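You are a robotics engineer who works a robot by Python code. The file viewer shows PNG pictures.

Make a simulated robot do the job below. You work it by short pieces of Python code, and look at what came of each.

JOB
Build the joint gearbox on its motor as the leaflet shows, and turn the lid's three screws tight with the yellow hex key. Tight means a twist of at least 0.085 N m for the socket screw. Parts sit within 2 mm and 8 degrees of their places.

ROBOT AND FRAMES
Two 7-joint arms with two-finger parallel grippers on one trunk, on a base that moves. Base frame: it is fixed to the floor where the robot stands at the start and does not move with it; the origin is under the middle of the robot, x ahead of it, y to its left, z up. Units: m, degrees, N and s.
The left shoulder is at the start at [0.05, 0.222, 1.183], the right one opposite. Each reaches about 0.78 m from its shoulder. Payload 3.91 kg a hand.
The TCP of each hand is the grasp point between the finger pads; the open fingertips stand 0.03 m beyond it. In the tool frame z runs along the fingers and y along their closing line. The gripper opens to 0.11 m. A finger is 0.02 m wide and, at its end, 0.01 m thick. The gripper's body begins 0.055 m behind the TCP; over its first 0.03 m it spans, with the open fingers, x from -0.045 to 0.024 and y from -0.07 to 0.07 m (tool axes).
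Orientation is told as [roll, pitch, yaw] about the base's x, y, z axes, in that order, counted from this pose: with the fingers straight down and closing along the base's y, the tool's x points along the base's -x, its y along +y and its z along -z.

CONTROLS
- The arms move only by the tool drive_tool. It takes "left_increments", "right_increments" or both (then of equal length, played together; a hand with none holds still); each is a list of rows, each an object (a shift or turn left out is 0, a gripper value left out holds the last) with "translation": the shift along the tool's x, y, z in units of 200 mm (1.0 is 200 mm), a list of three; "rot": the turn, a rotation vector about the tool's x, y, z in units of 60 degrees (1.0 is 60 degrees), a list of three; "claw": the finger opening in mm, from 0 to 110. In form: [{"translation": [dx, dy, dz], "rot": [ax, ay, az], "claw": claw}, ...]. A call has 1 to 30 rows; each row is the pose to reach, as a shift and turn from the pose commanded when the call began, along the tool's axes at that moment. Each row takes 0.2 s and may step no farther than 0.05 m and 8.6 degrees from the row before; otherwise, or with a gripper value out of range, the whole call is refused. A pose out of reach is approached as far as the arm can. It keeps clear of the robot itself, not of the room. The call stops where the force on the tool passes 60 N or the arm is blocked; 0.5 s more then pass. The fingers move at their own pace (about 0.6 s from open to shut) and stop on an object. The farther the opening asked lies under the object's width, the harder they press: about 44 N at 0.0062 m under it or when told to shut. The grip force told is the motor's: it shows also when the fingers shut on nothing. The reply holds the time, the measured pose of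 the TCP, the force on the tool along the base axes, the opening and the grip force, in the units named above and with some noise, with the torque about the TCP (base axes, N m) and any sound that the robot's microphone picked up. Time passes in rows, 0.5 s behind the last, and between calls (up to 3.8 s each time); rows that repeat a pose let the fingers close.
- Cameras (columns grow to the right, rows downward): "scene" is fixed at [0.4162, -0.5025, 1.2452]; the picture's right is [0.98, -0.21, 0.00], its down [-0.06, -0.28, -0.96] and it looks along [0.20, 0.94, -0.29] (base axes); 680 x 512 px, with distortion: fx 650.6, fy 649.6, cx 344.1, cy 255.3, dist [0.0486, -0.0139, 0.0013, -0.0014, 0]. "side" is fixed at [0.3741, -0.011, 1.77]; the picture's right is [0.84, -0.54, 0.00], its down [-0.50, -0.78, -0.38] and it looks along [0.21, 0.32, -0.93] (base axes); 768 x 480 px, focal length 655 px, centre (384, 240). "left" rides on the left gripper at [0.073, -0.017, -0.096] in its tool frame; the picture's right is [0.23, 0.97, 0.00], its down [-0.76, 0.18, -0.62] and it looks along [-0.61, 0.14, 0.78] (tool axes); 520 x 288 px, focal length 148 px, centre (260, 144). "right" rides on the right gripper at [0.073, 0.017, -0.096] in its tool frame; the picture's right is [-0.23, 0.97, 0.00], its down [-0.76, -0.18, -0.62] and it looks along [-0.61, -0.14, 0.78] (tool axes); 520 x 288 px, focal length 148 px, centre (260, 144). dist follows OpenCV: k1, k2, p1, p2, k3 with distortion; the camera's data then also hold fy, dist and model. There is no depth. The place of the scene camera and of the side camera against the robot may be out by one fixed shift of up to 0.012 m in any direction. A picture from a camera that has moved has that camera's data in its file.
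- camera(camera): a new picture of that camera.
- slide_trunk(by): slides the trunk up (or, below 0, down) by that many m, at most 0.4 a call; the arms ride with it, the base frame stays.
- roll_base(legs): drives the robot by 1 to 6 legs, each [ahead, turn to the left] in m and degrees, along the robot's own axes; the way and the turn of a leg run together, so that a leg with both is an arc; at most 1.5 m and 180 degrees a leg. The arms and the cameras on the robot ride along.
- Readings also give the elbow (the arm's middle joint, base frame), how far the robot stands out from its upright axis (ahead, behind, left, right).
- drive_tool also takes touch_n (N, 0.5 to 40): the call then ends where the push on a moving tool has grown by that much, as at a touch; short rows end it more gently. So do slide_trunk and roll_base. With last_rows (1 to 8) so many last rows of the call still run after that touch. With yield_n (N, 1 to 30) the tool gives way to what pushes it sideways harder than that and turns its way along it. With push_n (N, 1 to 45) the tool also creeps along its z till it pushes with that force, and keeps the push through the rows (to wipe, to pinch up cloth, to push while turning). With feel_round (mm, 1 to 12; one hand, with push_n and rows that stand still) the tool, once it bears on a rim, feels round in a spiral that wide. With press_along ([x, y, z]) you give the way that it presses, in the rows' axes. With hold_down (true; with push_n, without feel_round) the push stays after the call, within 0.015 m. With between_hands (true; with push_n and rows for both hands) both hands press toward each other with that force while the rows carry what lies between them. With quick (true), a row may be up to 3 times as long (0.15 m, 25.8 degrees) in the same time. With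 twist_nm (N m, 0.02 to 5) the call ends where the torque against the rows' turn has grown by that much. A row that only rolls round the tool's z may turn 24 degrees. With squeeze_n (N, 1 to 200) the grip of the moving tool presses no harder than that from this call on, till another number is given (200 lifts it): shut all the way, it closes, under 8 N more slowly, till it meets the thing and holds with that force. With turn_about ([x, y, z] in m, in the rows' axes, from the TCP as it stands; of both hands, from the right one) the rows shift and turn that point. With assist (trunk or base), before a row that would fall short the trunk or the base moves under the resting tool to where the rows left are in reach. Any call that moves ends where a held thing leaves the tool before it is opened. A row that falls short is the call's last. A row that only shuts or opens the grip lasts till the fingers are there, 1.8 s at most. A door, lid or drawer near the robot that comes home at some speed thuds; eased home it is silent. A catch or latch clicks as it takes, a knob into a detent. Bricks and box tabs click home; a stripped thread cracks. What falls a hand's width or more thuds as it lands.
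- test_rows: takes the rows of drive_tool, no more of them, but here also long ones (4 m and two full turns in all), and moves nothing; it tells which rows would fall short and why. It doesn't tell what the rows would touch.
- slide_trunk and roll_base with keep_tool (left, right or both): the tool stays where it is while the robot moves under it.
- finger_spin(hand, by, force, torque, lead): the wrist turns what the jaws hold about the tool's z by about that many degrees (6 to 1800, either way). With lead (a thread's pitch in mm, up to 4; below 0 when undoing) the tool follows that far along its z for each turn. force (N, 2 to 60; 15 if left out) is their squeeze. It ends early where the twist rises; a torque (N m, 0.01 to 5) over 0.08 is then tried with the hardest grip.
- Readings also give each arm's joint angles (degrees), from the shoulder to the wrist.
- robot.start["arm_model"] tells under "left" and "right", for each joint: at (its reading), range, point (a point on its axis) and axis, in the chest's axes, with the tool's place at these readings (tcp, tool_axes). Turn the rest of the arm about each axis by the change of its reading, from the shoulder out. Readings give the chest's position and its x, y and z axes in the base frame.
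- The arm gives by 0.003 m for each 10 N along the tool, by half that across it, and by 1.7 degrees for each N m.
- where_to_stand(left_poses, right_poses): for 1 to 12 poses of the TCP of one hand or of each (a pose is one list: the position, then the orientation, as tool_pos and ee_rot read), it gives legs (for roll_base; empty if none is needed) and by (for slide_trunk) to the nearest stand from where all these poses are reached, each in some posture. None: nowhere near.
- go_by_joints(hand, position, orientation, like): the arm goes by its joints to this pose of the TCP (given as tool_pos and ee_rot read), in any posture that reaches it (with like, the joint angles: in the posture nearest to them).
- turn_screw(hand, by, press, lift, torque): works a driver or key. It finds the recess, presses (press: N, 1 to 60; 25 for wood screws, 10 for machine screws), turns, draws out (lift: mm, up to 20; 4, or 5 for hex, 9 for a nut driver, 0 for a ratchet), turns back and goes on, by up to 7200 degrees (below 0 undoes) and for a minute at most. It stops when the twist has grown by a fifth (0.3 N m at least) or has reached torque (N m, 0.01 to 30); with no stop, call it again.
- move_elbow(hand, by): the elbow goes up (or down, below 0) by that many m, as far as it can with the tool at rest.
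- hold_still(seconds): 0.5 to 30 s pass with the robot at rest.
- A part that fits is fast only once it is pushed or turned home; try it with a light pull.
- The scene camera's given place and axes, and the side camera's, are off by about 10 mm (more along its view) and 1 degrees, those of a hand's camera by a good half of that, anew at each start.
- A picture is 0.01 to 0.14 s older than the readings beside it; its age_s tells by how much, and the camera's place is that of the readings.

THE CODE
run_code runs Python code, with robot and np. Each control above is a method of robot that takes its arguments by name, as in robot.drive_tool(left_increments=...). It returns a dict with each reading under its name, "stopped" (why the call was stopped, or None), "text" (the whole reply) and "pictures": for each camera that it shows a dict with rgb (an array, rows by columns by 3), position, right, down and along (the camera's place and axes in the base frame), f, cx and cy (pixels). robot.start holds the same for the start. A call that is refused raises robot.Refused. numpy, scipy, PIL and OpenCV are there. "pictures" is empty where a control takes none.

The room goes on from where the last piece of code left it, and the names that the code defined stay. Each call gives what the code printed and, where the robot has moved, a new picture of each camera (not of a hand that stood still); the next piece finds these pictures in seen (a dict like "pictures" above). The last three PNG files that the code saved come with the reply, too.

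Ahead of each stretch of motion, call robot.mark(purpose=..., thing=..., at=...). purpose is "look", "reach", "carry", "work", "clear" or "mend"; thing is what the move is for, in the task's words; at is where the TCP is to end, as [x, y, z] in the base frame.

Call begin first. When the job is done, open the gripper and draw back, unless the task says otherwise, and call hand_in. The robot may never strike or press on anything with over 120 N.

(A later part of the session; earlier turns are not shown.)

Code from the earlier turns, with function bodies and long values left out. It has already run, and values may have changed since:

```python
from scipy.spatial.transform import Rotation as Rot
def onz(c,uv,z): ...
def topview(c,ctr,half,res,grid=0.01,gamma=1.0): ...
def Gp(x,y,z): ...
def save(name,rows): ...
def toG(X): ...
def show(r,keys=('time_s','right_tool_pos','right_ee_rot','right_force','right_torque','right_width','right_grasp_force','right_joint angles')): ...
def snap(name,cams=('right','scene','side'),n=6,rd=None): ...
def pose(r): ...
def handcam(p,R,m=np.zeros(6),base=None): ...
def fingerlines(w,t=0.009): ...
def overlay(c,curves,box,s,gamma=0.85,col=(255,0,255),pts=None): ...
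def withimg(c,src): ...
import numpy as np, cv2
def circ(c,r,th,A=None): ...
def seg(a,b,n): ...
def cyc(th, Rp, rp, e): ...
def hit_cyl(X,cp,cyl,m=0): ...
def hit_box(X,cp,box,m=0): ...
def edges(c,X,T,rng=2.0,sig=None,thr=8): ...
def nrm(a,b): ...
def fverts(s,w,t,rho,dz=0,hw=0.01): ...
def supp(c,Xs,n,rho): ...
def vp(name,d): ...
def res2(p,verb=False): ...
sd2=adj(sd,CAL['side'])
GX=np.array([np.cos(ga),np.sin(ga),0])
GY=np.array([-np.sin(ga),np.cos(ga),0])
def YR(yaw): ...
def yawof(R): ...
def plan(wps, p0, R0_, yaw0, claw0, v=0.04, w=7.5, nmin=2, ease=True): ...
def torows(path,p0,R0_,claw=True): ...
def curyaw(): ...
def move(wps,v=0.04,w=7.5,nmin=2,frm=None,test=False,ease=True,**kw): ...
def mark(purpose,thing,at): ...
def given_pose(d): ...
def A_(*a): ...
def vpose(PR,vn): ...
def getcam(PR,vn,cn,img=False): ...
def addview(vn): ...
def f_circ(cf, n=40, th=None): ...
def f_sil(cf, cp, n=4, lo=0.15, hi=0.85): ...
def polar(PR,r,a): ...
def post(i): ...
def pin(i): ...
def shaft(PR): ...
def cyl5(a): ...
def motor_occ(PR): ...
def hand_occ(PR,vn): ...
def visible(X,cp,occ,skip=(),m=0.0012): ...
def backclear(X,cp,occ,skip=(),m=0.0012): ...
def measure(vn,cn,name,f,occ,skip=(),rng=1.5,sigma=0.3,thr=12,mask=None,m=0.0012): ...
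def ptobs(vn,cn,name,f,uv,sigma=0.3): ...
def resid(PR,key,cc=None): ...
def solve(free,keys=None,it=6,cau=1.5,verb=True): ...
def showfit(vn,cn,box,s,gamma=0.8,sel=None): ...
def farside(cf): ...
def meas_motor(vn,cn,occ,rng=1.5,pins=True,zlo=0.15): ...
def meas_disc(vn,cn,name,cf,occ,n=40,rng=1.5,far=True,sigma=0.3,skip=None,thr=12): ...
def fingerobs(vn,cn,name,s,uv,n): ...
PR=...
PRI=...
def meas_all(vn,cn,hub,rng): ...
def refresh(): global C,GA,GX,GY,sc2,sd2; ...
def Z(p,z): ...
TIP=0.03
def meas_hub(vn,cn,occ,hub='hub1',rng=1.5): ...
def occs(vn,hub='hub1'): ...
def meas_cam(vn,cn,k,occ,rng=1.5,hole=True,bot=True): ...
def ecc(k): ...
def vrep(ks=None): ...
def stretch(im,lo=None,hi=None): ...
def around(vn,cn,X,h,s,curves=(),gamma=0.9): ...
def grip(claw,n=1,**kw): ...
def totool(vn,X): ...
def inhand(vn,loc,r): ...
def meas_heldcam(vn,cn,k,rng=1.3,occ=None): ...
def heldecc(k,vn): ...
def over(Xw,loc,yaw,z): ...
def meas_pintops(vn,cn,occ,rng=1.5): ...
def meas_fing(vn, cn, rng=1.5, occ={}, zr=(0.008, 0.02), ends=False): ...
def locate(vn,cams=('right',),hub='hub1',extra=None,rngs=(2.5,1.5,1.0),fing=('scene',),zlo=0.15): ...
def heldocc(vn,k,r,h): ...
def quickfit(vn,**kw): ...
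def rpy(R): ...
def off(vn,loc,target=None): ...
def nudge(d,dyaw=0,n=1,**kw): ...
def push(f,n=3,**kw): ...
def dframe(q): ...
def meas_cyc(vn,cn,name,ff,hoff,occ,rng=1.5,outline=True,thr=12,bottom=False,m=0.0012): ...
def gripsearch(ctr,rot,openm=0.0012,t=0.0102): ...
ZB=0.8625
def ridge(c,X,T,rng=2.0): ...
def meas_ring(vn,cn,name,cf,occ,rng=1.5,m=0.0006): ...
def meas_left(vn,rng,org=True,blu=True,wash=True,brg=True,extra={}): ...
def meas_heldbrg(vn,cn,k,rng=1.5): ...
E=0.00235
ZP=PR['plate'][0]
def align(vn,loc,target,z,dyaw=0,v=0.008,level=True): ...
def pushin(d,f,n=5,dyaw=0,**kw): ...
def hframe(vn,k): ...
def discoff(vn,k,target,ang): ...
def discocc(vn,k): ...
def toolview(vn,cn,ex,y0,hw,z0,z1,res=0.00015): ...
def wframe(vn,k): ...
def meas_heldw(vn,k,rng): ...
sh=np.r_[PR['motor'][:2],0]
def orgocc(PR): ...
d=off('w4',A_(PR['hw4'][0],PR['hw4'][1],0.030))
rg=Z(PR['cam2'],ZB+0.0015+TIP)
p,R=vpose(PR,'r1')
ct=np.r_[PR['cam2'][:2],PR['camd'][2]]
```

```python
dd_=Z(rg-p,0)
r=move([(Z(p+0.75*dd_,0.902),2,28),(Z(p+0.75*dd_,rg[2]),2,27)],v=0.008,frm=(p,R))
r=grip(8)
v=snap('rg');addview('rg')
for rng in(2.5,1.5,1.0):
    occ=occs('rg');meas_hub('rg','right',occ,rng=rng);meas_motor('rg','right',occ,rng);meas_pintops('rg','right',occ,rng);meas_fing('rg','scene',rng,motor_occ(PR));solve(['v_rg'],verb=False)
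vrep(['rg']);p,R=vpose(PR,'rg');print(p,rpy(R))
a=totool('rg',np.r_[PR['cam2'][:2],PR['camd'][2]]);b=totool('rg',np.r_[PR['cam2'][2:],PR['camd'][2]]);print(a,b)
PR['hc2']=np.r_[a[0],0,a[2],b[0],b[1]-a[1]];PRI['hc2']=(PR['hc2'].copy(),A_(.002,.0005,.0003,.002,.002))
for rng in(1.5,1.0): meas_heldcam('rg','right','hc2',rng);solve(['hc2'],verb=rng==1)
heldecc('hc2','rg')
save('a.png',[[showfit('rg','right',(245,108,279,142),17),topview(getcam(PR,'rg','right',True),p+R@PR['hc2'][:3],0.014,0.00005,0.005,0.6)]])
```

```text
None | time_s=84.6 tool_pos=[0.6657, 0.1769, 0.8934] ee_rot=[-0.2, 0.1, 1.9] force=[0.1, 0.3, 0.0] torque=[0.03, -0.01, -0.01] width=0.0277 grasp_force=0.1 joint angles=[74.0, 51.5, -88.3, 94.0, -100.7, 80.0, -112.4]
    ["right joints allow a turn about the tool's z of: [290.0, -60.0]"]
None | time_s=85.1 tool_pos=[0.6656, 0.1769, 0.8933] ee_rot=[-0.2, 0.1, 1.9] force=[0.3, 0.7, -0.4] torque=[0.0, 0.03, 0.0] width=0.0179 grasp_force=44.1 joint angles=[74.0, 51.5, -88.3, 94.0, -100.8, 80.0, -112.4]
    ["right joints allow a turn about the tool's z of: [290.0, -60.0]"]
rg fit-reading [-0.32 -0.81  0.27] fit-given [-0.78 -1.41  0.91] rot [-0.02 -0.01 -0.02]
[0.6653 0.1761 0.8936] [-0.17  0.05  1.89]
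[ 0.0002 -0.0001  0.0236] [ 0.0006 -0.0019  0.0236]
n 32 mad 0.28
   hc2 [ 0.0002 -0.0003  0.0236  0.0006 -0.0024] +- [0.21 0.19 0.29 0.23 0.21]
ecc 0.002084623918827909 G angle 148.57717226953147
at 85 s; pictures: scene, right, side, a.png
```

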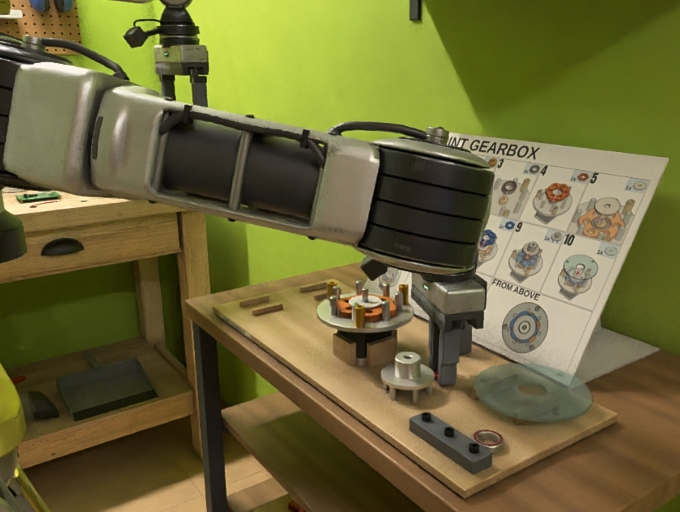

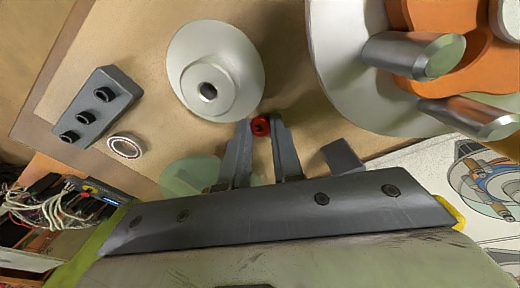

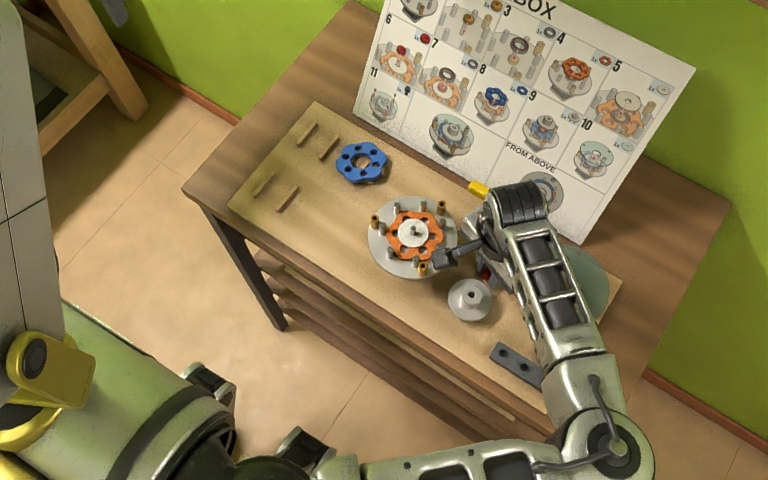

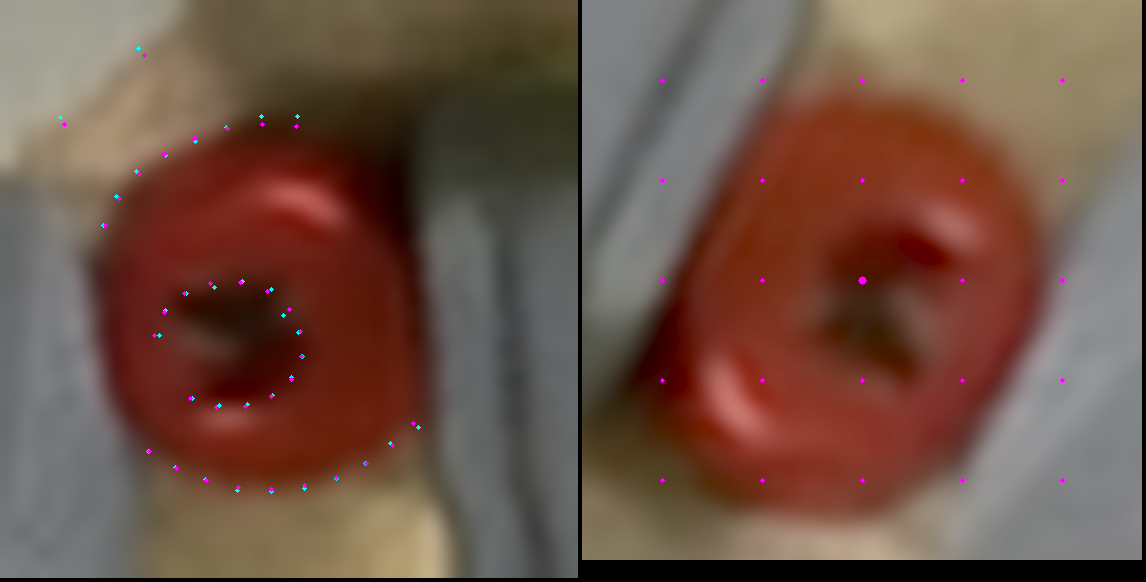

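```python
hl=A_(0.00055,-0.00245,PR['hc2'][2]+0.0072);yr=31.7
t=over(sh,hl,yr,PR['shaft'][1]+0.005+hl[2])
mark('carry','red cam',t)
r=move([(Z(p,0.935),2),(Z(0.95*p+0.05*t,0.98),8),(Z(0.6*p+0.4*t,0.998),19),(Z(0.08*p+0.92*t,0.996),30),(t,yr)],v=0.024,frm=(p,R));print(t)
def stackocc(h): return lambda PR:{'stack':(PR['motor'][0],PR['motor'][1],0.0405,ZP,ZP+h)}
def both(*fs): return lambda PR:{k:v for f in fs for k,v in f(PR).items()}
p,R=quickfit('r2',extra=both(heldocc('r2','hc2',0.01,0.008),stackocc(0.0072)),zlo=0.4)
for rng in(1.5,1.0): meas_heldcam('r2','right','hc2',rng);meas_heldcam('r2','scene','hc2',rng);solve(['hc2'],verb=rng==1)
heldecc('hc2','r2');d=off('r2',hl)
save('a.png',[[showfit('r2','right',(245,108,279,142),17),topview(getcam(PR,'r2','right',True),p+R@PR['hc2'][:3],0.014,0.00005,0.005,0.6)],[around('r2','scene',np.r_[PR['motor'][:2],0.952],25,11)]])
```

```text
None | time_s=87.7 tool_pos=[0.5894, 0.2685, 0.9872] ee_rot=[0.1, 0.0, 32.0] force=[-0.9, 0.1, -0.4] torque=[0.0, -0.02, -0.02] width=0.0179 grasp_force=43.8 joint angles=[85.3, 39.5, -87.0, 103.9, -93.6, 90.9, -121.5]
    ["right joints allow a turn about the tool's z of: [290.0, -50.0]"]
[0.5902 0.2699 0.9862]
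r2 fit-reading [0.07 0.75 0.41] fit-given [ 0.67 -0.68  0.42] rot [-0.03 -0.1  -0.1 ]
n 75 mad 0.41
   hc2 [-0.     -0.0004  0.0237  0.0004 -0.0022] +- [0.15 0.12 0.2  0.16 0.12]
ecc 0.0018395327974648364 G angle 173.9441940582775
offset G (mm) 0.43 -0.76 z 0.9569 rpy [-0.18 -0.2  31.81]
at 88 s; pictures: scene, right, side, a.png
```

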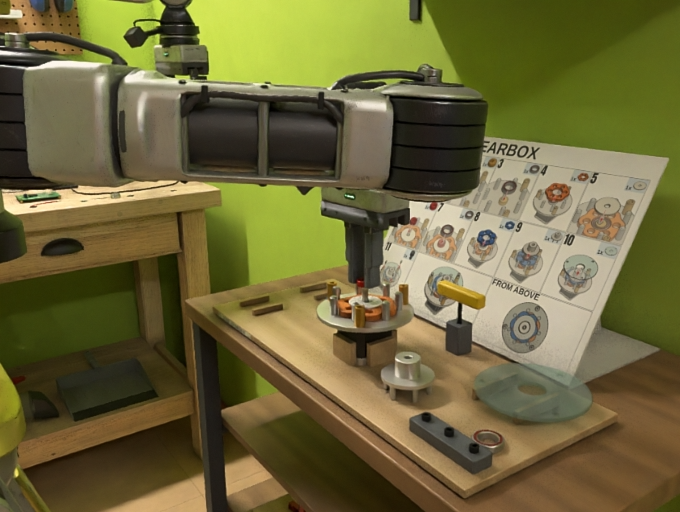

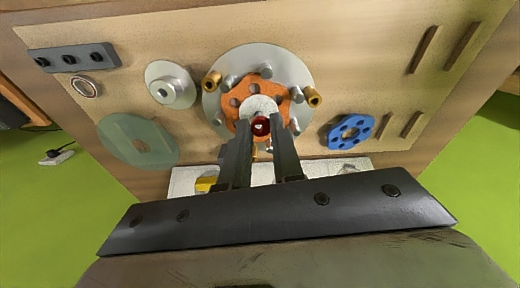

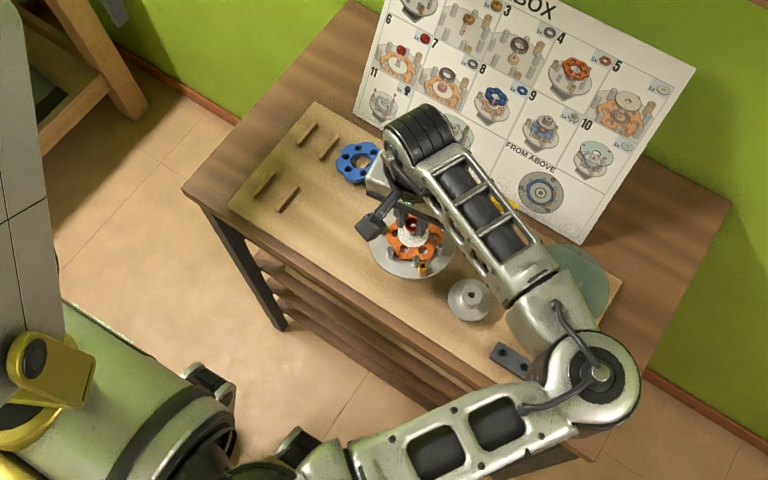

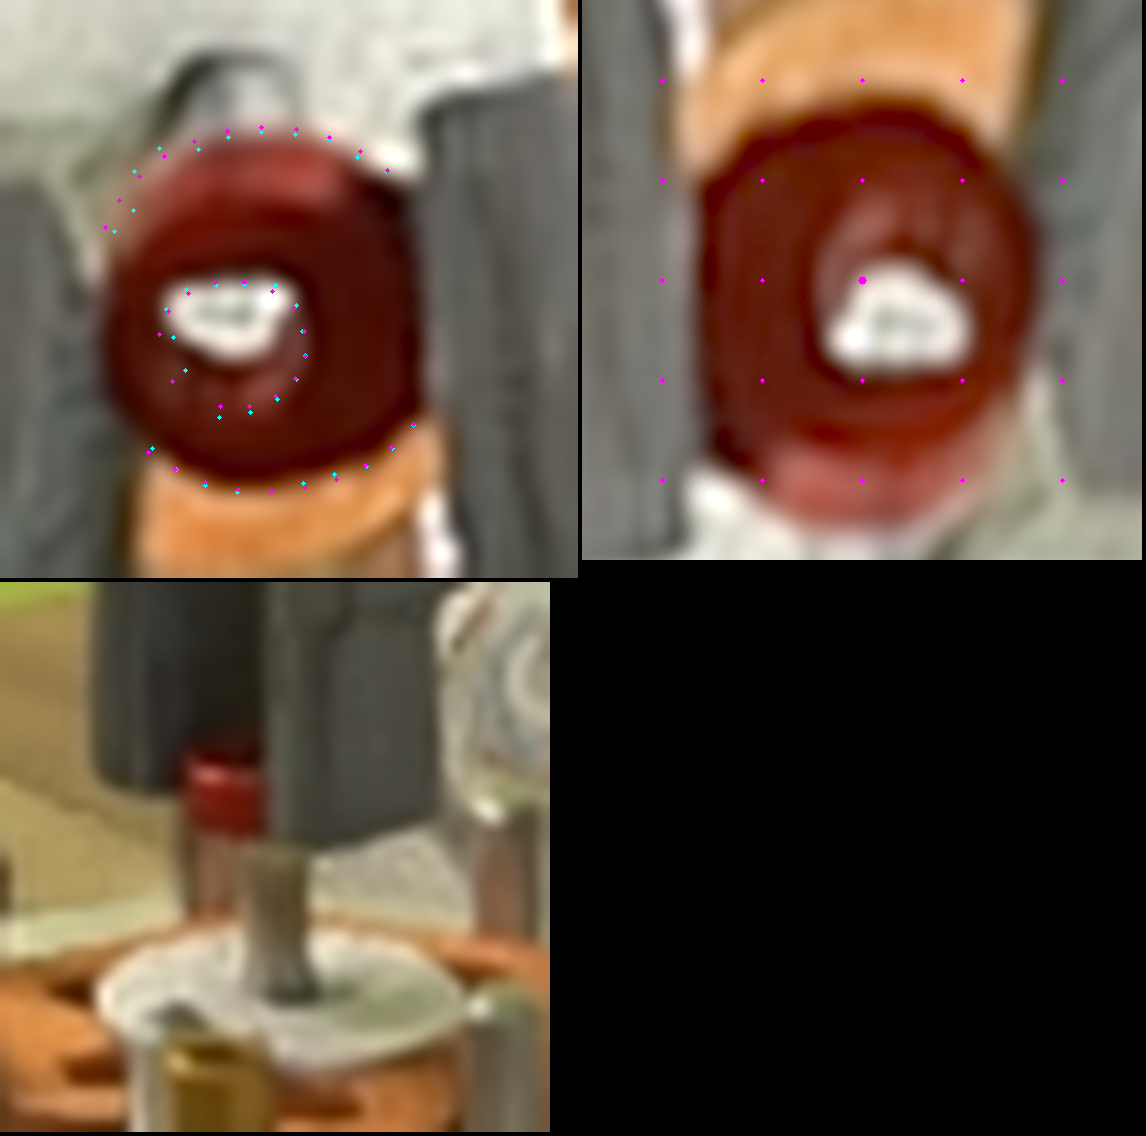

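```python
mark('work','red cam',Z(p,ZP+0.0096+hl[2]))
r=pushin(0.75*(-0.00055*GX+0.00065*GY),6,n=16,dyaw=1.5)
p,R=quickfit('r3',extra=both(heldocc('r3','hc2',0.01,0.008),stackocc(0.0072)),zlo=0.4);d=off('r3',hl)
save('a.png',[[around('r3','right',p+R@[0,0,0.03],24,14),around('r3','scene',np.r_[PR['motor'][:2],0.942],25,13)]])
```

```text
None | time_s=91.0 tool_pos=[0.5899, 0.2707, 0.9661] ee_rot=[-0.1, -0.1, 33.4] force=[-0.3, -1.4, 5.5] torque=[-0.09, 0.05, 0.02] width=0.0179 grasp_force=44.1 joint angles=[83.1, 39.2, -88.2, 103.2, -95.8, 88.7, -123.3]
    ["right joints allow a turn about the tool's z of: [300.0, -40.0]"]
r3 fit-reading [ 0.22 -0.84  0.04] fit-given [ 1.21 -0.38  0.94] rot [-0.03  0.05 -0.06]
offset G (mm) 0.09 0.07 z 0.9354 rpy [-0.11 -0.07 33.36]
at 91 s; pictures: scene, right, side, a.png
```

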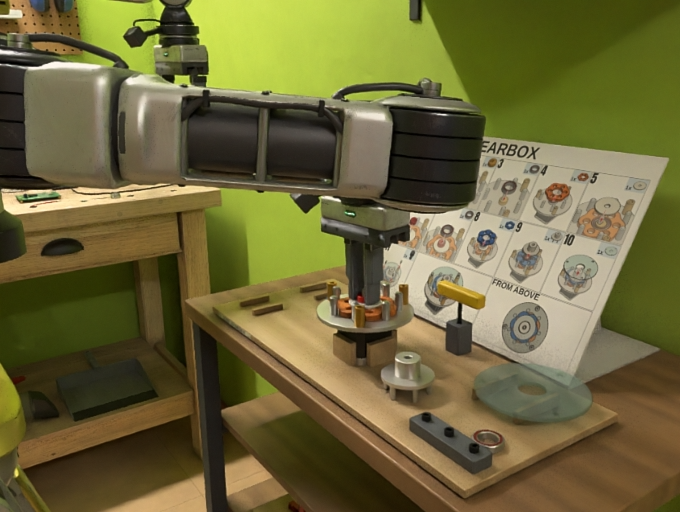

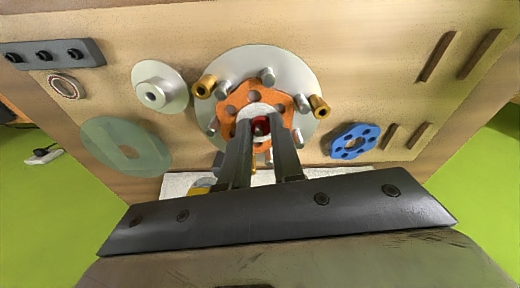

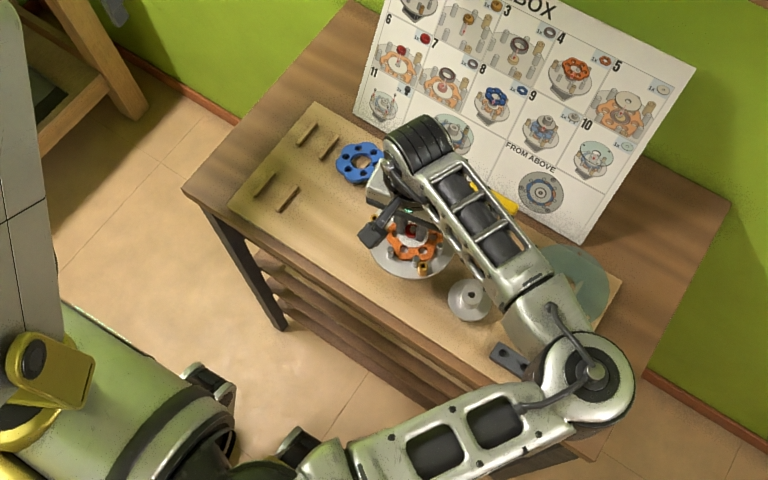

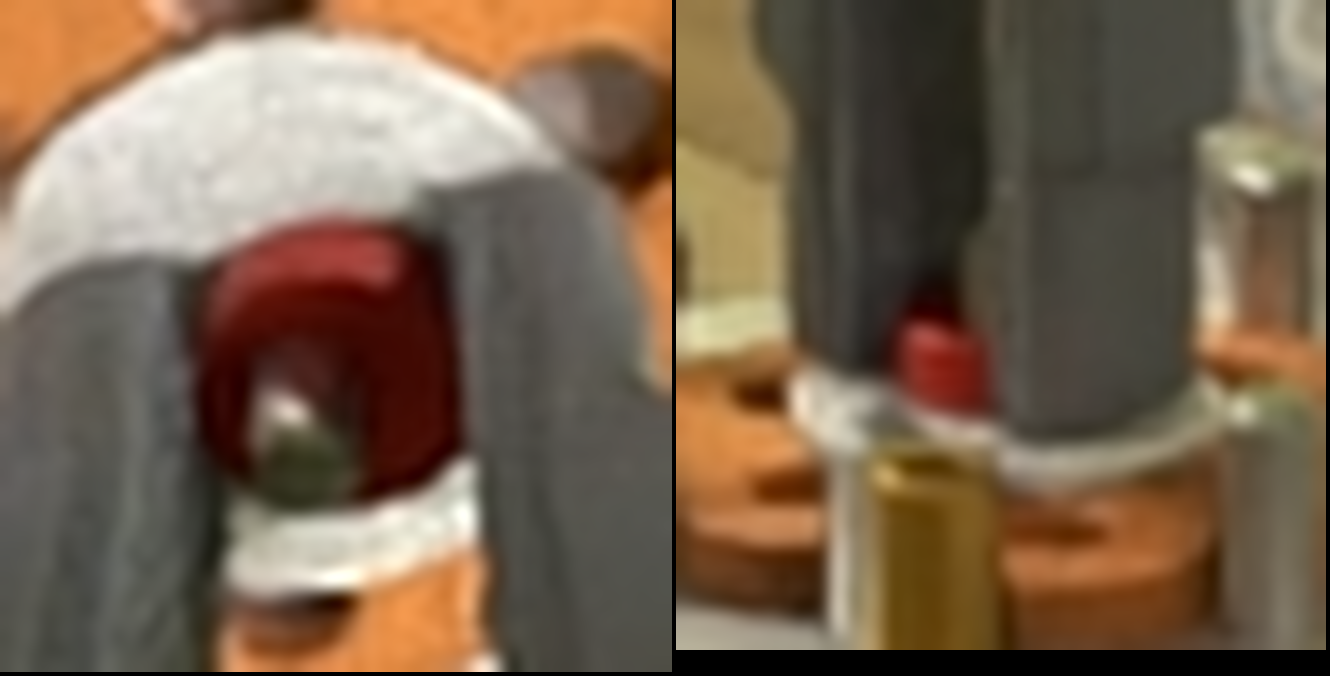

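```python
l0=onz(sd2,(564.5,285.5),PR['lid0'][2]);PR['lid1']=l0.copy()
for rng in(2.5,1.5,1.0):
    for vn,cn in(('o1','side'),('o1','scene'),('r3','right'),('c1','right')):
        occ=occs(vn) if cn=='right' else {}
        meas_disc(vn,cn,'lid',lambda PR:(PR['lid1'],PR['lidd'][0]),occ,72,rng=rng)
        meas_disc(vn,cn,'lidh',lambda PR:(PR['lid1'],PR['lidd'][1]),occ,24,rng=rng,far=False,sigma=0.6)
    solve(['lid1'],verb=rng==1)
print(toG(PR['lid1']),toG(PR['brg2']),toG(PR['scr3']))
p,R=vpose(PR,'r3')
mark('clear','red cam',Z(p,0.99))
r=grip(28)
b2=Z(PR['brg2'],ZB+0.0015+TIP);yb=14
mark('reach','second bearing',b2)
r=move([(Z(p,0.985),33),(Z(0.85*p+0.15*b2,0.995),30,32),(Z(0.12*p+0.88*b2,0.96),17,44),(Z(b2,0.914),yb,44)],v=0.032,frm=(p-[0,0,0.0012],R));print(b2)
v=snap('d1');addview('d1')
def meas_right(vn,rng,hub='hub1',brg=True,lid='lid1',extra={}):
    occ=occs(vn,hub);occ.update(extra)
    if hub: meas_hub(vn,'right',occ,hub,rng)
    if brg: meas_ring(vn,'right','brg2r',lambda PR:(PR['brg2'],PR['bd'][0]),occ,rng)
    if lid:
        meas_disc(vn,'right','lid',lambda PR:(PR[lid],PR['lidd'][0]),occ,72,rng=rng)
        meas_disc(vn,'right','lidh',lambda PR:(PR[lid],PR['lidd'][1]),occ,24,rng=rng,far=False,sigma=0.6)
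    meas_fing(vn,'scene',rng,{})
for rng in(3,1.5,1.0): meas_right('d1',rng);solve(['v_d1'],verb=False)
vrep(['d1']);p,R=vpose(PR,'d1');print(p,rpy(R),totool('d1',PR['brg2']))
save('a.png',[[showfit('d1','right',(180,20,480,190),4)],[topview(getcam(PR,'o1','side',True),PR['lid1'],0.07,0.00018,0.01),around('d1','side',np.r_[PR['motor'][:2],0.94],35,8)]])
```

```text
n 197 mad 0.42
   lid1 [0.7421 0.1023 0.8811] +- [0.11 0.08 0.09]
[0.2112 0.0742 0.8811] [ 0.2412 -0.0247  0.8708] [ 0.2552 -0.0592  0.8821]
None | time_s=92.3 tool_pos=[0.5899, 0.2706, 0.9662] ee_rot=[0.0, -0.1, 33.4] force=[-0.9, 0.6, 0.2] torque=[0.02, 0.01, -0.03] width=0.0279 grasp_force=0.1 joint angles=[83.1, 39.3, -88.2, 103.3, -95.8, 88.7, -123.3]
    ["right joints allow a turn about the tool's z of: [300.0, -40.0]"]
None | time_s=95.0 tool_pos=[0.6629, 0.035, 0.9115] ee_rot=[0.2, 0.2, 14.0] force=[-0.3, -0.5, -0.6] torque=[-0.01, 0.03, -0.01] width=0.0438 grasp_force=0.0 joint angles=[73.1, 75.2, -87.5, 102.8, -97.1, 77.5, -139.7]
    ["right joints allow a turn about the tool's z of: [310.0, -30.0]"]
[0.6628 0.0359 0.894 ]
d1 fit-reading [-0.26  0.1   0.07] fit-given [ 0.35 -1.52  0.73] rot [ 0.02  0.03 -0.08]
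[0.6626 0.0351 0.9116] [ 0.22  0.27 14.03] [-0.0005  0.0006  0.0408]
at 95 s; pictures: scene, right, side, a.png
```

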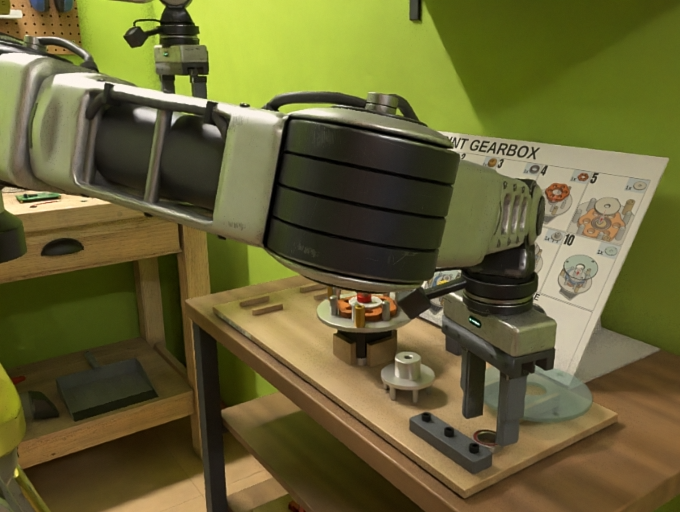

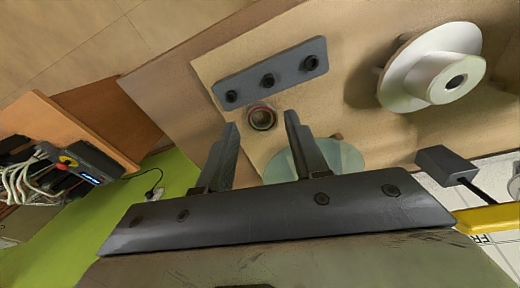

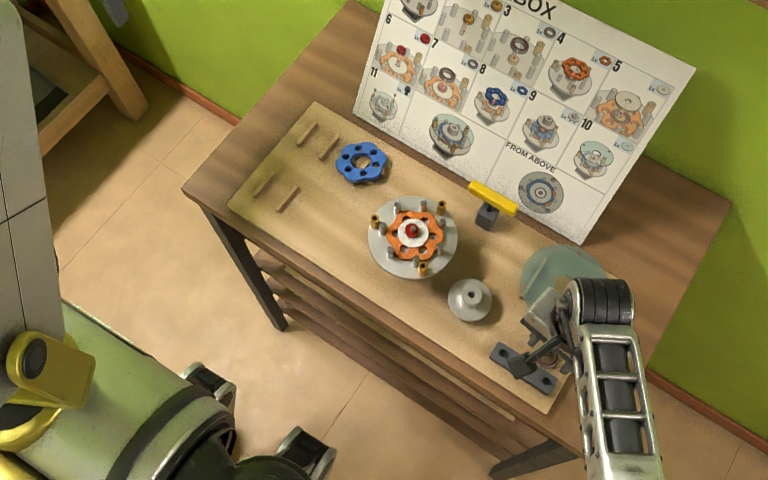

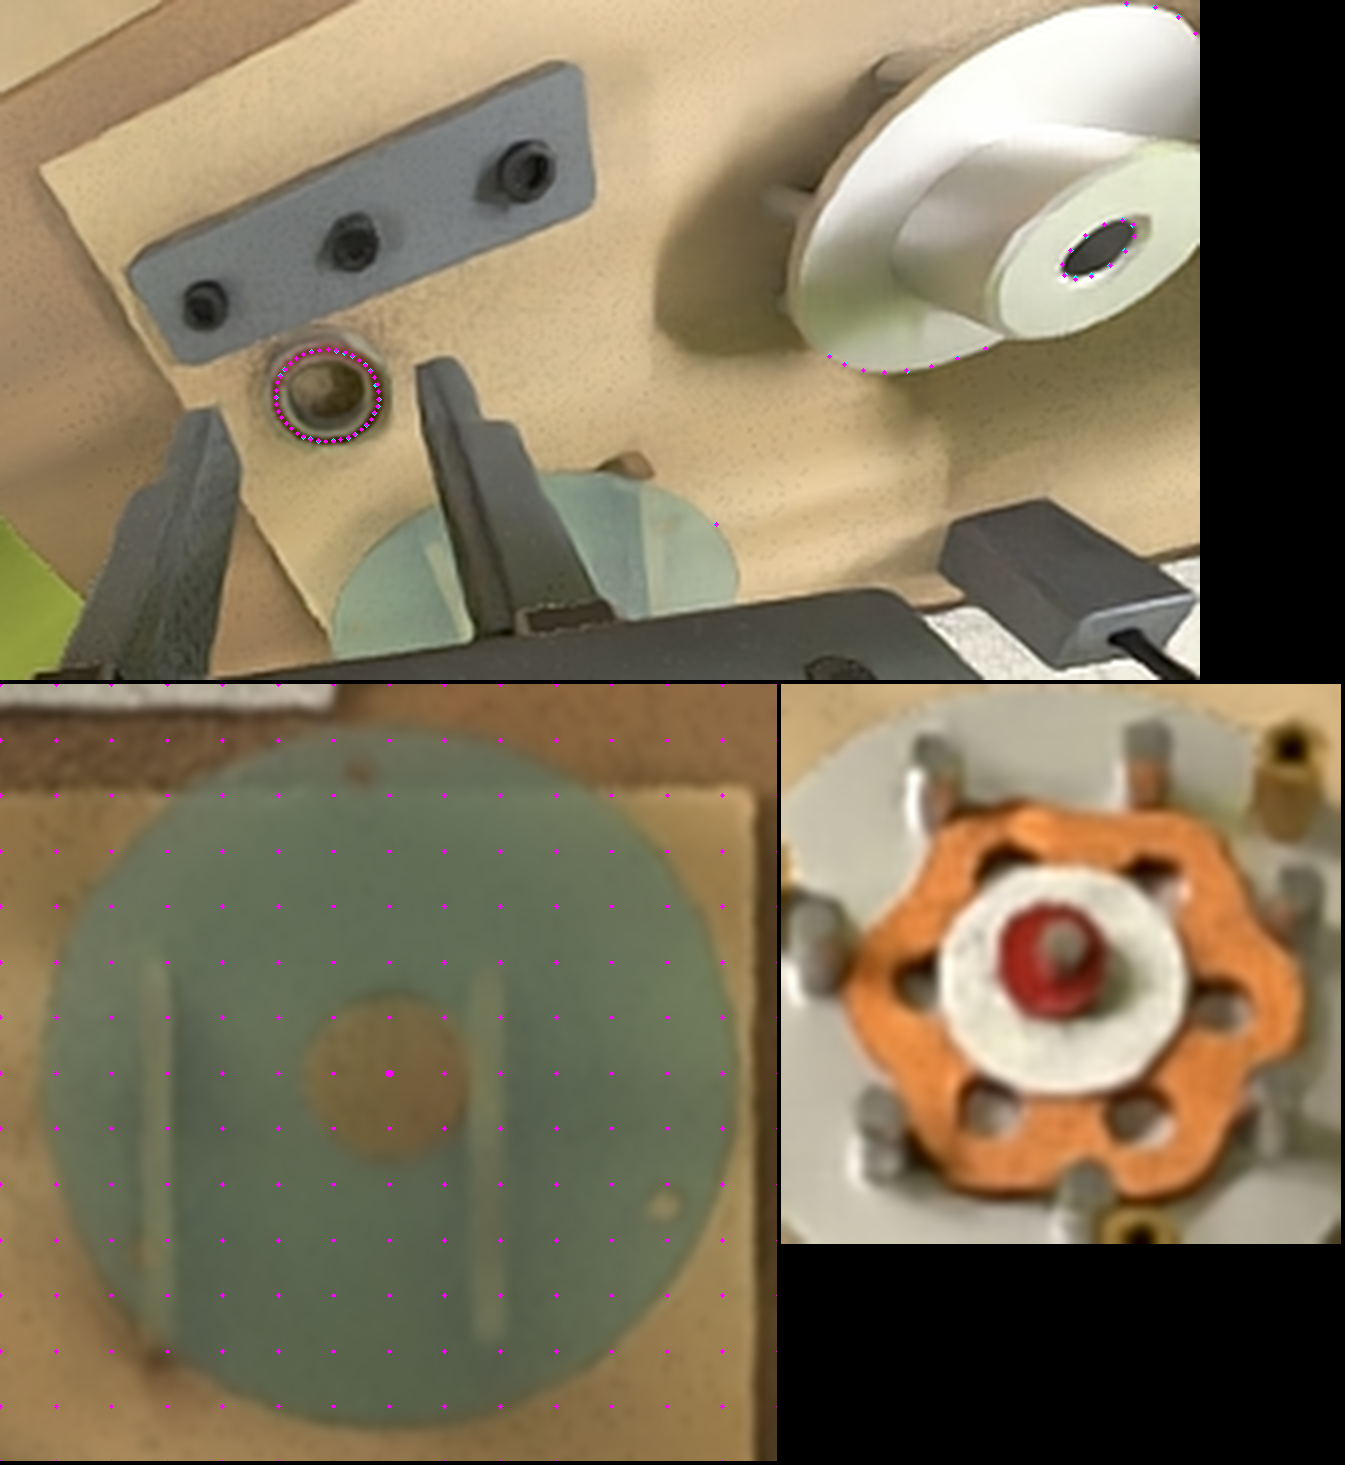

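```python
dd_=Z(b2-p,0)
r=move([(Z(p+0.7*dd_,0.902),yb,41),(Z(p+0.7*dd_,b2[2]),yb,40)],v=0.008,frm=(p,R))
r=grip(20)
v=snap('dg');addview('dg')
for rng in(2.5,1.5,1.0): meas_right('dg',rng,brg=False);solve(['v_dg'],verb=False)
p,R=vpose(PR,'dg');a=totool('dg',PR['brg2']);print(p,a)
PR['hb2']=A_(a[0],0,a[2]);PRI['hb2']=(PR['hb2'].copy(),A_(.002,.0006,.0004))
for rng in(2,1.2): meas_heldbrg('dg','right','hb2',rng);solve(['hb2'],verb=rng<2)
assert 0.028<r['right_width']<0.032
camc2=np.r_[PR['motor'][:2],0]-E*GX;lb=PR['hb2']+[0,0,0.0076];ZW=0.9348
t=over(camc2,lb,-40,PR['shaft'][1]+0.004+lb[2])
mark('carry','second bearing',t)
r=move([(Z(p,0.93),yb-1),(Z(0.62*p+0.38*t,0.99),-10),(Z(0.12*p+0.88*t,0.999),-34),(t,-40)],v=0.032,frm=(p,R));print(t)
p,R=quickfit('d2',extra=both(heldocc('d2','hb2',0.0158,0.0072),stackocc(0.0072)),zlo=0.4)
for rng in(1.5,1.0): meas_heldbrg('d2','right','hb2',rng)
solve(['hb2']);lb=PR['hb2']+[0,0,0.0076];d=off('d2',lb,camc2)
PR['camR']=np.r_[camc2[:2],ZW+0.0074]
for rng in(1.5,1.0):
    for vn,cn in(('d1','side'),('dg','side')):
        cf=lambda PR:(PR['camR'],0.0095);meas_disc(vn,cn,'camR',cf,motor_occ(PR),28,rng,far=True)
        cb=lambda PR:(PR['camR']-[0,0,0.0072],0.0095);fs=farside(cb);measure(vn,cn,'camRb',f_circ(cb,28),{},(),rng,0.3,mask=lambda X,c:~fs(X,c))
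    PRI['camR']=(PR['camR'].copy(),A_(.002,.002,.0001));solve(['camR'],verb=False)
print('red cam centre G',toG(PR['camR'])*1e3)
save('a.png',[[showfit('d2','right',(195,30,345,165),6),topview(getcam(PR,'r3','right',True),Gp(-0.17,0.079,0.871),0.06,0.00018,0.01)]])
```

```text
None | time_s=96.0 tool_pos=[0.6637, 0.036, 0.8952] ee_rot=[0.0, -0.2, 14.1] force=[0.1, 0.2, -0.5] torque=[0.01, -0.04, -0.01] width=0.0401 grasp_force=0.1 joint angles=[71.3, 74.3, -88.3, 102.2, -98.7, 75.0, -138.9]
    ["right joints allow a turn about the tool's z of: [310.0, -30.0]"]
None | time_s=96.6 tool_pos=[0.6636, 0.0359, 0.8949] ee_rot=[0.0, -0.2, 14.1] force=[-0.2, -0.2, -0.3] torque=[0.03, -0.02, 0.05] width=0.0304 grasp_force=44.0 joint angles=[71.3, 74.3, -88.3, 102.2, -98.7, 75.0, -138.9]
    ["right joints allow a turn about the tool's z of: [310.0, -30.0]"]
[0.6626 0.0381 0.8946] [ 0.0005 -0.0021  0.0239]
n 40 mad 0.62
   hb2 [-0.     -0.0004  0.0236] +- [0.19 0.08 0.31]
None | time_s=99.4 tool_pos=[0.5929, 0.2696, 0.9853] ee_rot=[0.2, 0.0, -40.0] force=[0.4, 0.2, -0.6] torque=[-0.01, 0.05, 0.02] width=0.0304 grasp_force=44.0 joint angles=[85.2, 39.6, -86.4, 103.3, -93.6, 91.3, -50.3]
    ["right joints allow a turn about the tool's z of: [220.0, -120.0]"]
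[0.5903 0.27   0.9857]
d2 fit-reading [ 0.23 -0.49  0.33] fit-given [-1.3  -1.98  0.4 ] rot [ 0.03 -0.06 -0.  ]
n 80 mad 0.65
   hb2 [ 0.     -0.0004  0.0236] +- [0.16 0.06 0.26]
offset G (mm) 1.88 2.34 z 0.9544 rpy [  0.21  -0.   -39.94]
red cam centre G [ -2.7011   0.3326 942.2007]
at 99 s; pictures: scene, right, side, a.png
```

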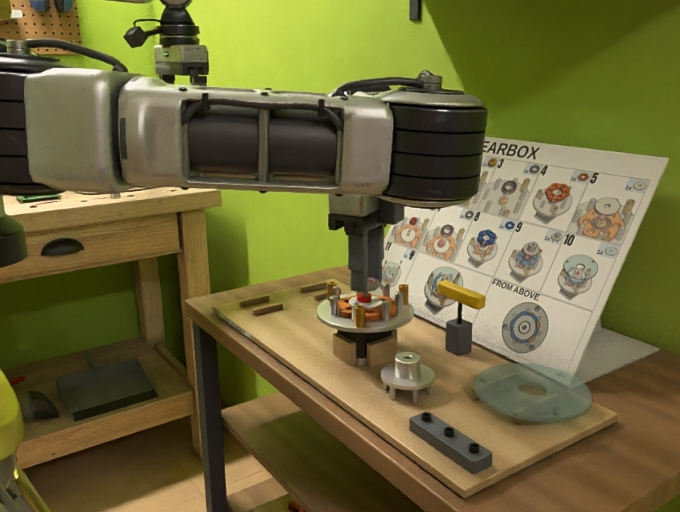

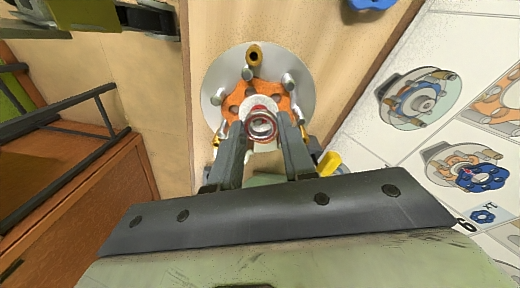

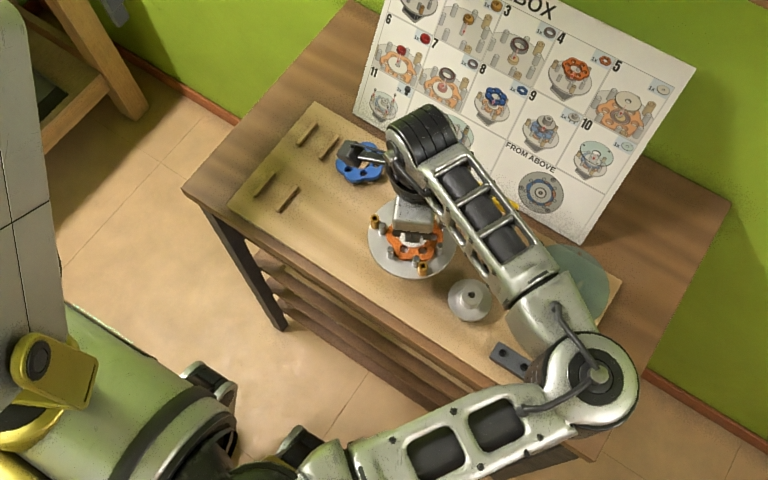

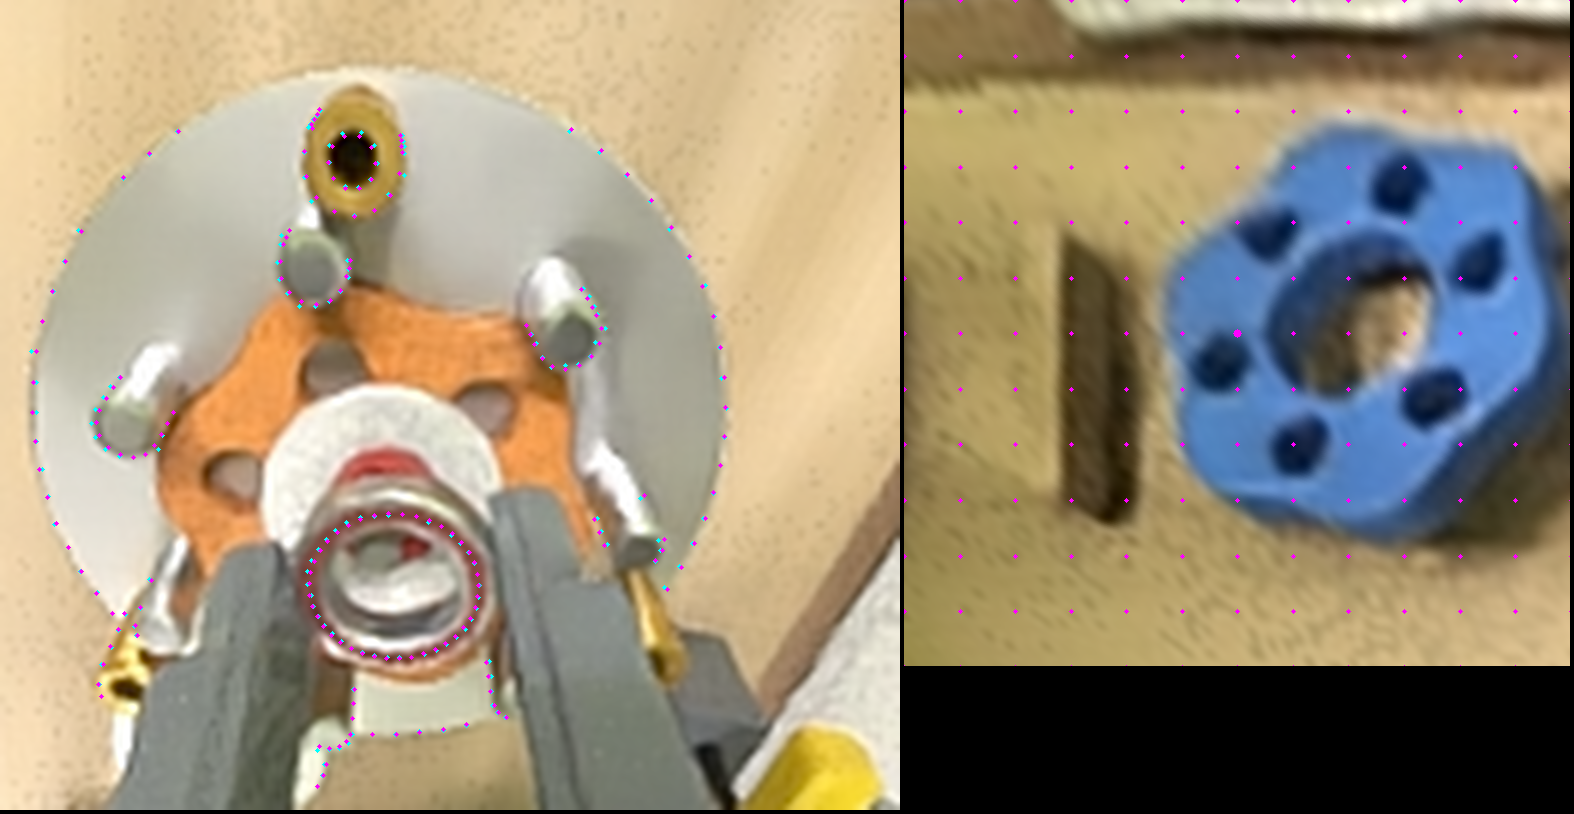

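```python
camc2=np.r_[PR['motor'][:2],0]-0.0025*GX+0.00015*GY;d=off('d2',lb,camc2)
r=nudge([-0.85*d[0],-0.85*d[1],0.946-d[2]],n=2)
p,R=quickfit('d3',extra=both(heldocc('d3','hb2',0.0158,0.0072),stackocc(0.0072)),zlo=0.4);d=off('d3',lb,camc2)
assert np.hypot(*d[:2])<0.0016
mark('work','second bearing',Z(p,ZW+lb[2]))
r=pushin(-0.7*d,6,n=9)
p,R=quickfit('d4',extra=both(heldocc('d4','hb2',0.0158,0.0072),stackocc(0.0072)),zlo=0.4);d=off('d4',lb,camc2)
save('a.png',[[around('d4','right',p+R@[0,0,0.03],24,14),around('d4','scene',np.r_[PR['motor'][:2],0.942],25,13)]])
```

```text
offset G (mm) 2.03 2.19 z 0.9544 rpy [  0.21  -0.   -39.94]
None | time_s=100.3 tool_pos=[0.5906, 0.2688, 0.9773] ee_rot=[0.1, 0.0, -39.8] force=[0.4, 0.5, -0.8] torque=[-0.03, 0.02, 0.0] width=0.0304 grasp_force=43.9 joint angles=[84.3, 39.5, -86.9, 103.7, -94.4, 90.4, -50.0]
    ["right joints allow a turn about the tool's z of: [220.0, -120.0]"]
d3 fit-reading [-0.52  0.86 -0.07] fit-given [-2.21  0.31 -0.47] rot [ 0.07 -0.04  0.06]
offset G (mm) 0.36 -0.46 z 0.946 rpy [  0.08   0.02 -39.76]
None | time_s=102.3 tool_pos=[0.5902, 0.2705, 0.9659] ee_rot=[0.0, -0.1, -39.8] force=[-0.4, -0.2, 5.1] torque=[-0.1, 0.07, -0.02] width=0.0304 grasp_force=44.3 joint angles=[83.3, 39.2, -87.5, 103.2, -95.5, 89.6, -50.1]
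    ["right joints allow a turn about the tool's z of: [220.0, -120.0]"]
d4 fit-reading [ 0.17 -0.35  1.24] fit-given [-0.86 -1.26 -0.74] rot [-0.02 -0.   -0.06]
offset G (mm) 0.07 0.0 z 0.9359 rpy [  0.03  -0.08 -39.79]
at 102 s; pictures: scene, right, side, a.png
```

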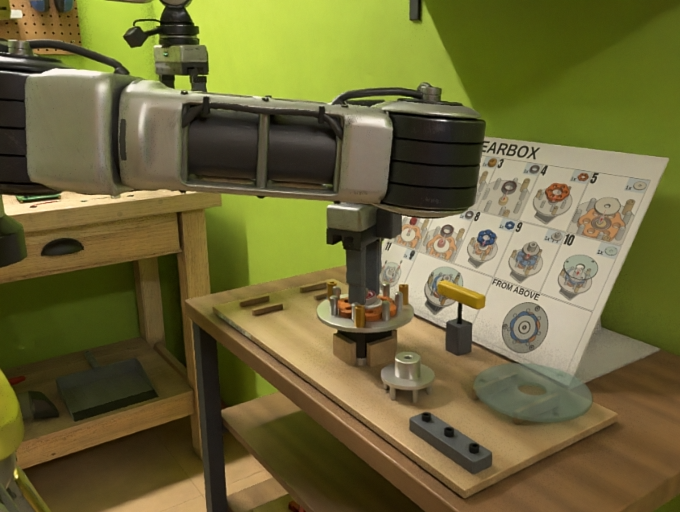

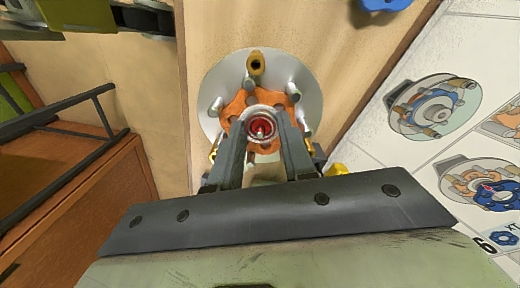

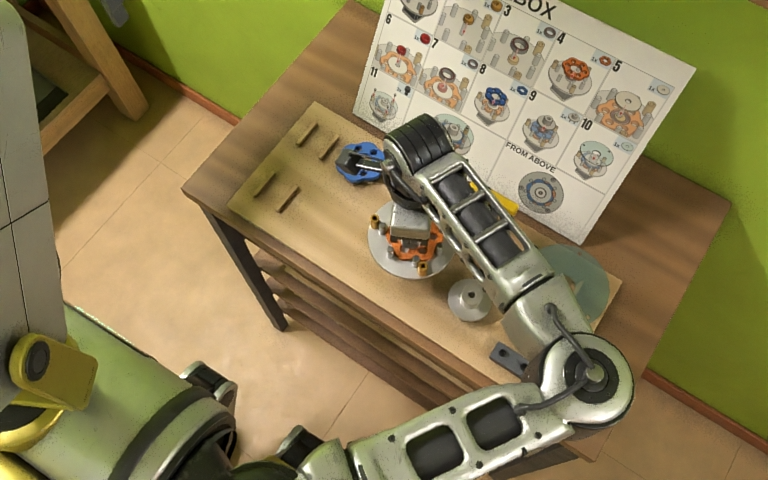

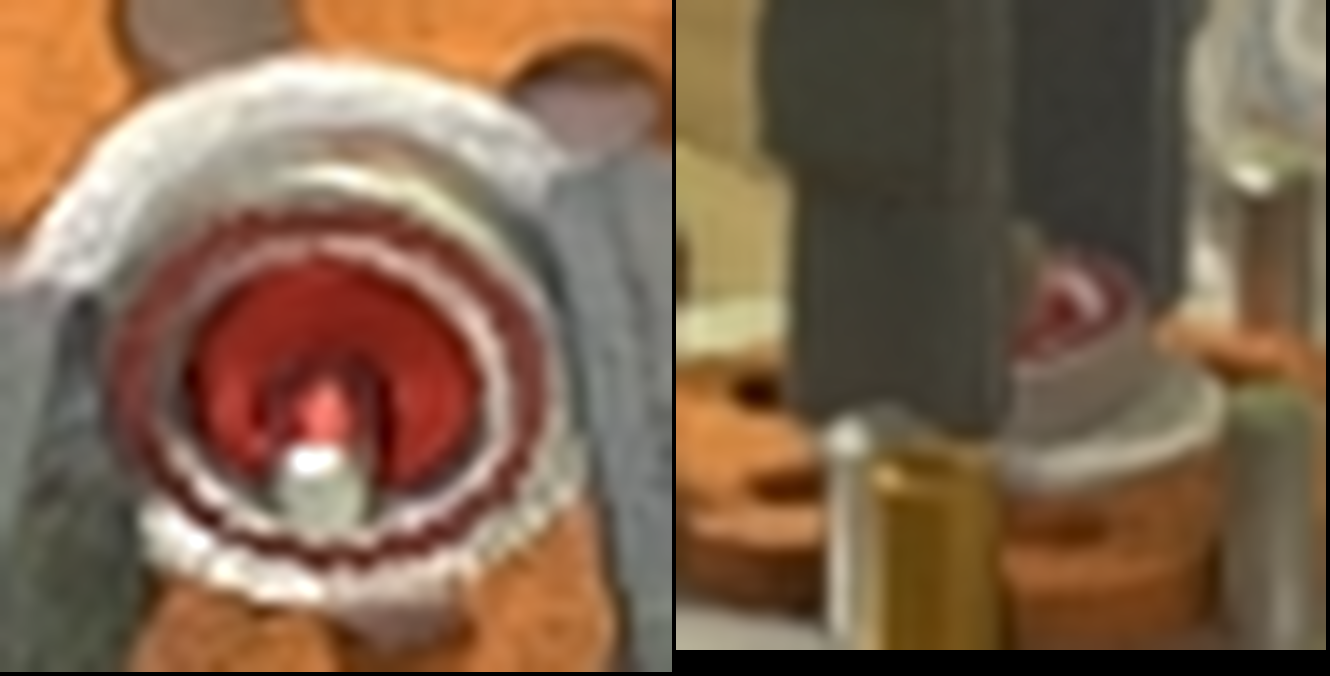

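```python
o_=gripsearch(A_(-0.00235,0),30,openm=0.003,t=0.0105)
for ph in range(114,122):
    for dd in(-9,-8,-7):
        s=o_[(o_[:,0]==ph)&(abs(o_[:,1]-dd)<0.1)];print(s[0].round(1))
for rng in(1.5,1.0):
    for vn,cn in(('r3','right'),('d1','side'),('w1','right'),('b3','right')): meas_cyc(vn,cn,'blu',lambda PR:dframe(PR['blu']),0,occs(vn),rng)
    solve(['blu'],verb=rng==1)
cb,Ab=dframe(PR['blu']);tv=np.r_[PR['blu'][4:],0]
yb=np.degrees(PR['blu'][3])+30-3-90;Rg=Rot.from_rotvec(tv).as_matrix()@YR(yb);print(yb,rpy(Rg))
bg=cb-Rg@[-0.0058,0,TIP-0.0072+0.001];print(bg)
for s in(-1,1):
    for x in(-.01,.01): print(toG(bg+Rg@[x,s*(0.044+0.0105),0.03])*1e3)
p,R=vpose(PR,'d4');pre=bg-Rg[:,2]*0.024
wps=[(Z(p,0.984),-40.5),(Z(0.85*p+0.15*pre,0.997),(-52,0.15*tv),50),(Z(0.2*p+0.8*pre,0.985),(-100,0.8*tv),90),(pre-Rg[:,2]*0.02,(yb+1,tv),90),(pre,(yb,tv),90)]
_=move(wps,v=0.028,frm=(p,R),test=True)
```

```text
[114.   -9.    2.5   3.4   4.4   9.3  79.6   1.   -0. ]
[114.   -8.    1.5   3.4   3.4   8.3  79.6   1.   -0. ]
[114.   -7.    0.5   3.4   2.4   7.3  79.6   1.   -0. ]
[115.   -9.    3.2   3.1   5.    8.8  79.7   1.    0. ]
[115.   -8.    2.2   3.1   4.    7.8  79.7   1.    0. ]
[115.   -7.    1.2   3.1   3.    6.8  79.7   1.    0. ]
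[116.   -9.    3.5   2.3   5.3   8.5  79.8   1.   -0. ]
[116.   -8.    2.5   2.3   4.3   7.5  79.8   1.   -0. ]
[116.   -7.    1.5   2.3   3.3   6.5  79.8   1.   -0. ]
[117.   -9.    2.8   1.9   5.8   8.   79.8   1.1   0. ]
[117.   -8.    1.8   1.9   4.8   7.   79.8   1.1   0. ]
[117.   -7.    0.8   1.9   3.8   6.   79.8   1.1   0. ]
[118.   -9.    2.1   1.1   6.1   7.7  79.9   1.1  -0. ]
[118.   -8.    1.1   1.1   5.1   6.7  79.9   1.1  -0. ]
[118.   -7.    0.1   1.1   4.1   5.7  79.9   1.1  -0. ]
[119.   -9.    1.3   0.8   6.6   7.2  79.9   1.1   0. ]
[119.   -8.    0.3   0.8   5.6   6.2  79.9   1.1   0. ]
[119.   -7.   -0.7   0.8   4.6   5.2  79.9   1.1   0. ]
[120.   -9.    0.6   0.    7.    7.   79.9   1.2  -0. ]
[120.   -8.   -0.4   0.    6.    6.   79.9   1.2  -0. ]
[120.   -7.   -1.4   0.    5.    5.   79.9   1.2  -0. ]
[121.   -9.   -0.2   0.8   7.3   6.7  79.9   1.2   0. ]
[121.   -8.   -1.2   0.8   6.3   5.7  79.9   1.2   0. ]
[121.   -7.   -2.2   0.8   5.3   4.7  79.9   1.2   0. ]
n 1376 mad 0.52
   blu [ 0.606   0.4329  0.876  -0.9165 -0.1668  0.0584] +- [0.04 0.03 0.05 1.2  0.99 1.08]
-115.51074282717741 [   1.11  -10.07 -115.61]
[0.6099 0.442  0.8985]
[-183.501    38.7274  869.6469]
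[-196.5024   53.5172  866.1502]
[-101.894   110.9562  871.7192]
[-114.8953  125.746   868.2226]
16 every row is in reach
at 102 s; pictures: scene, side
```

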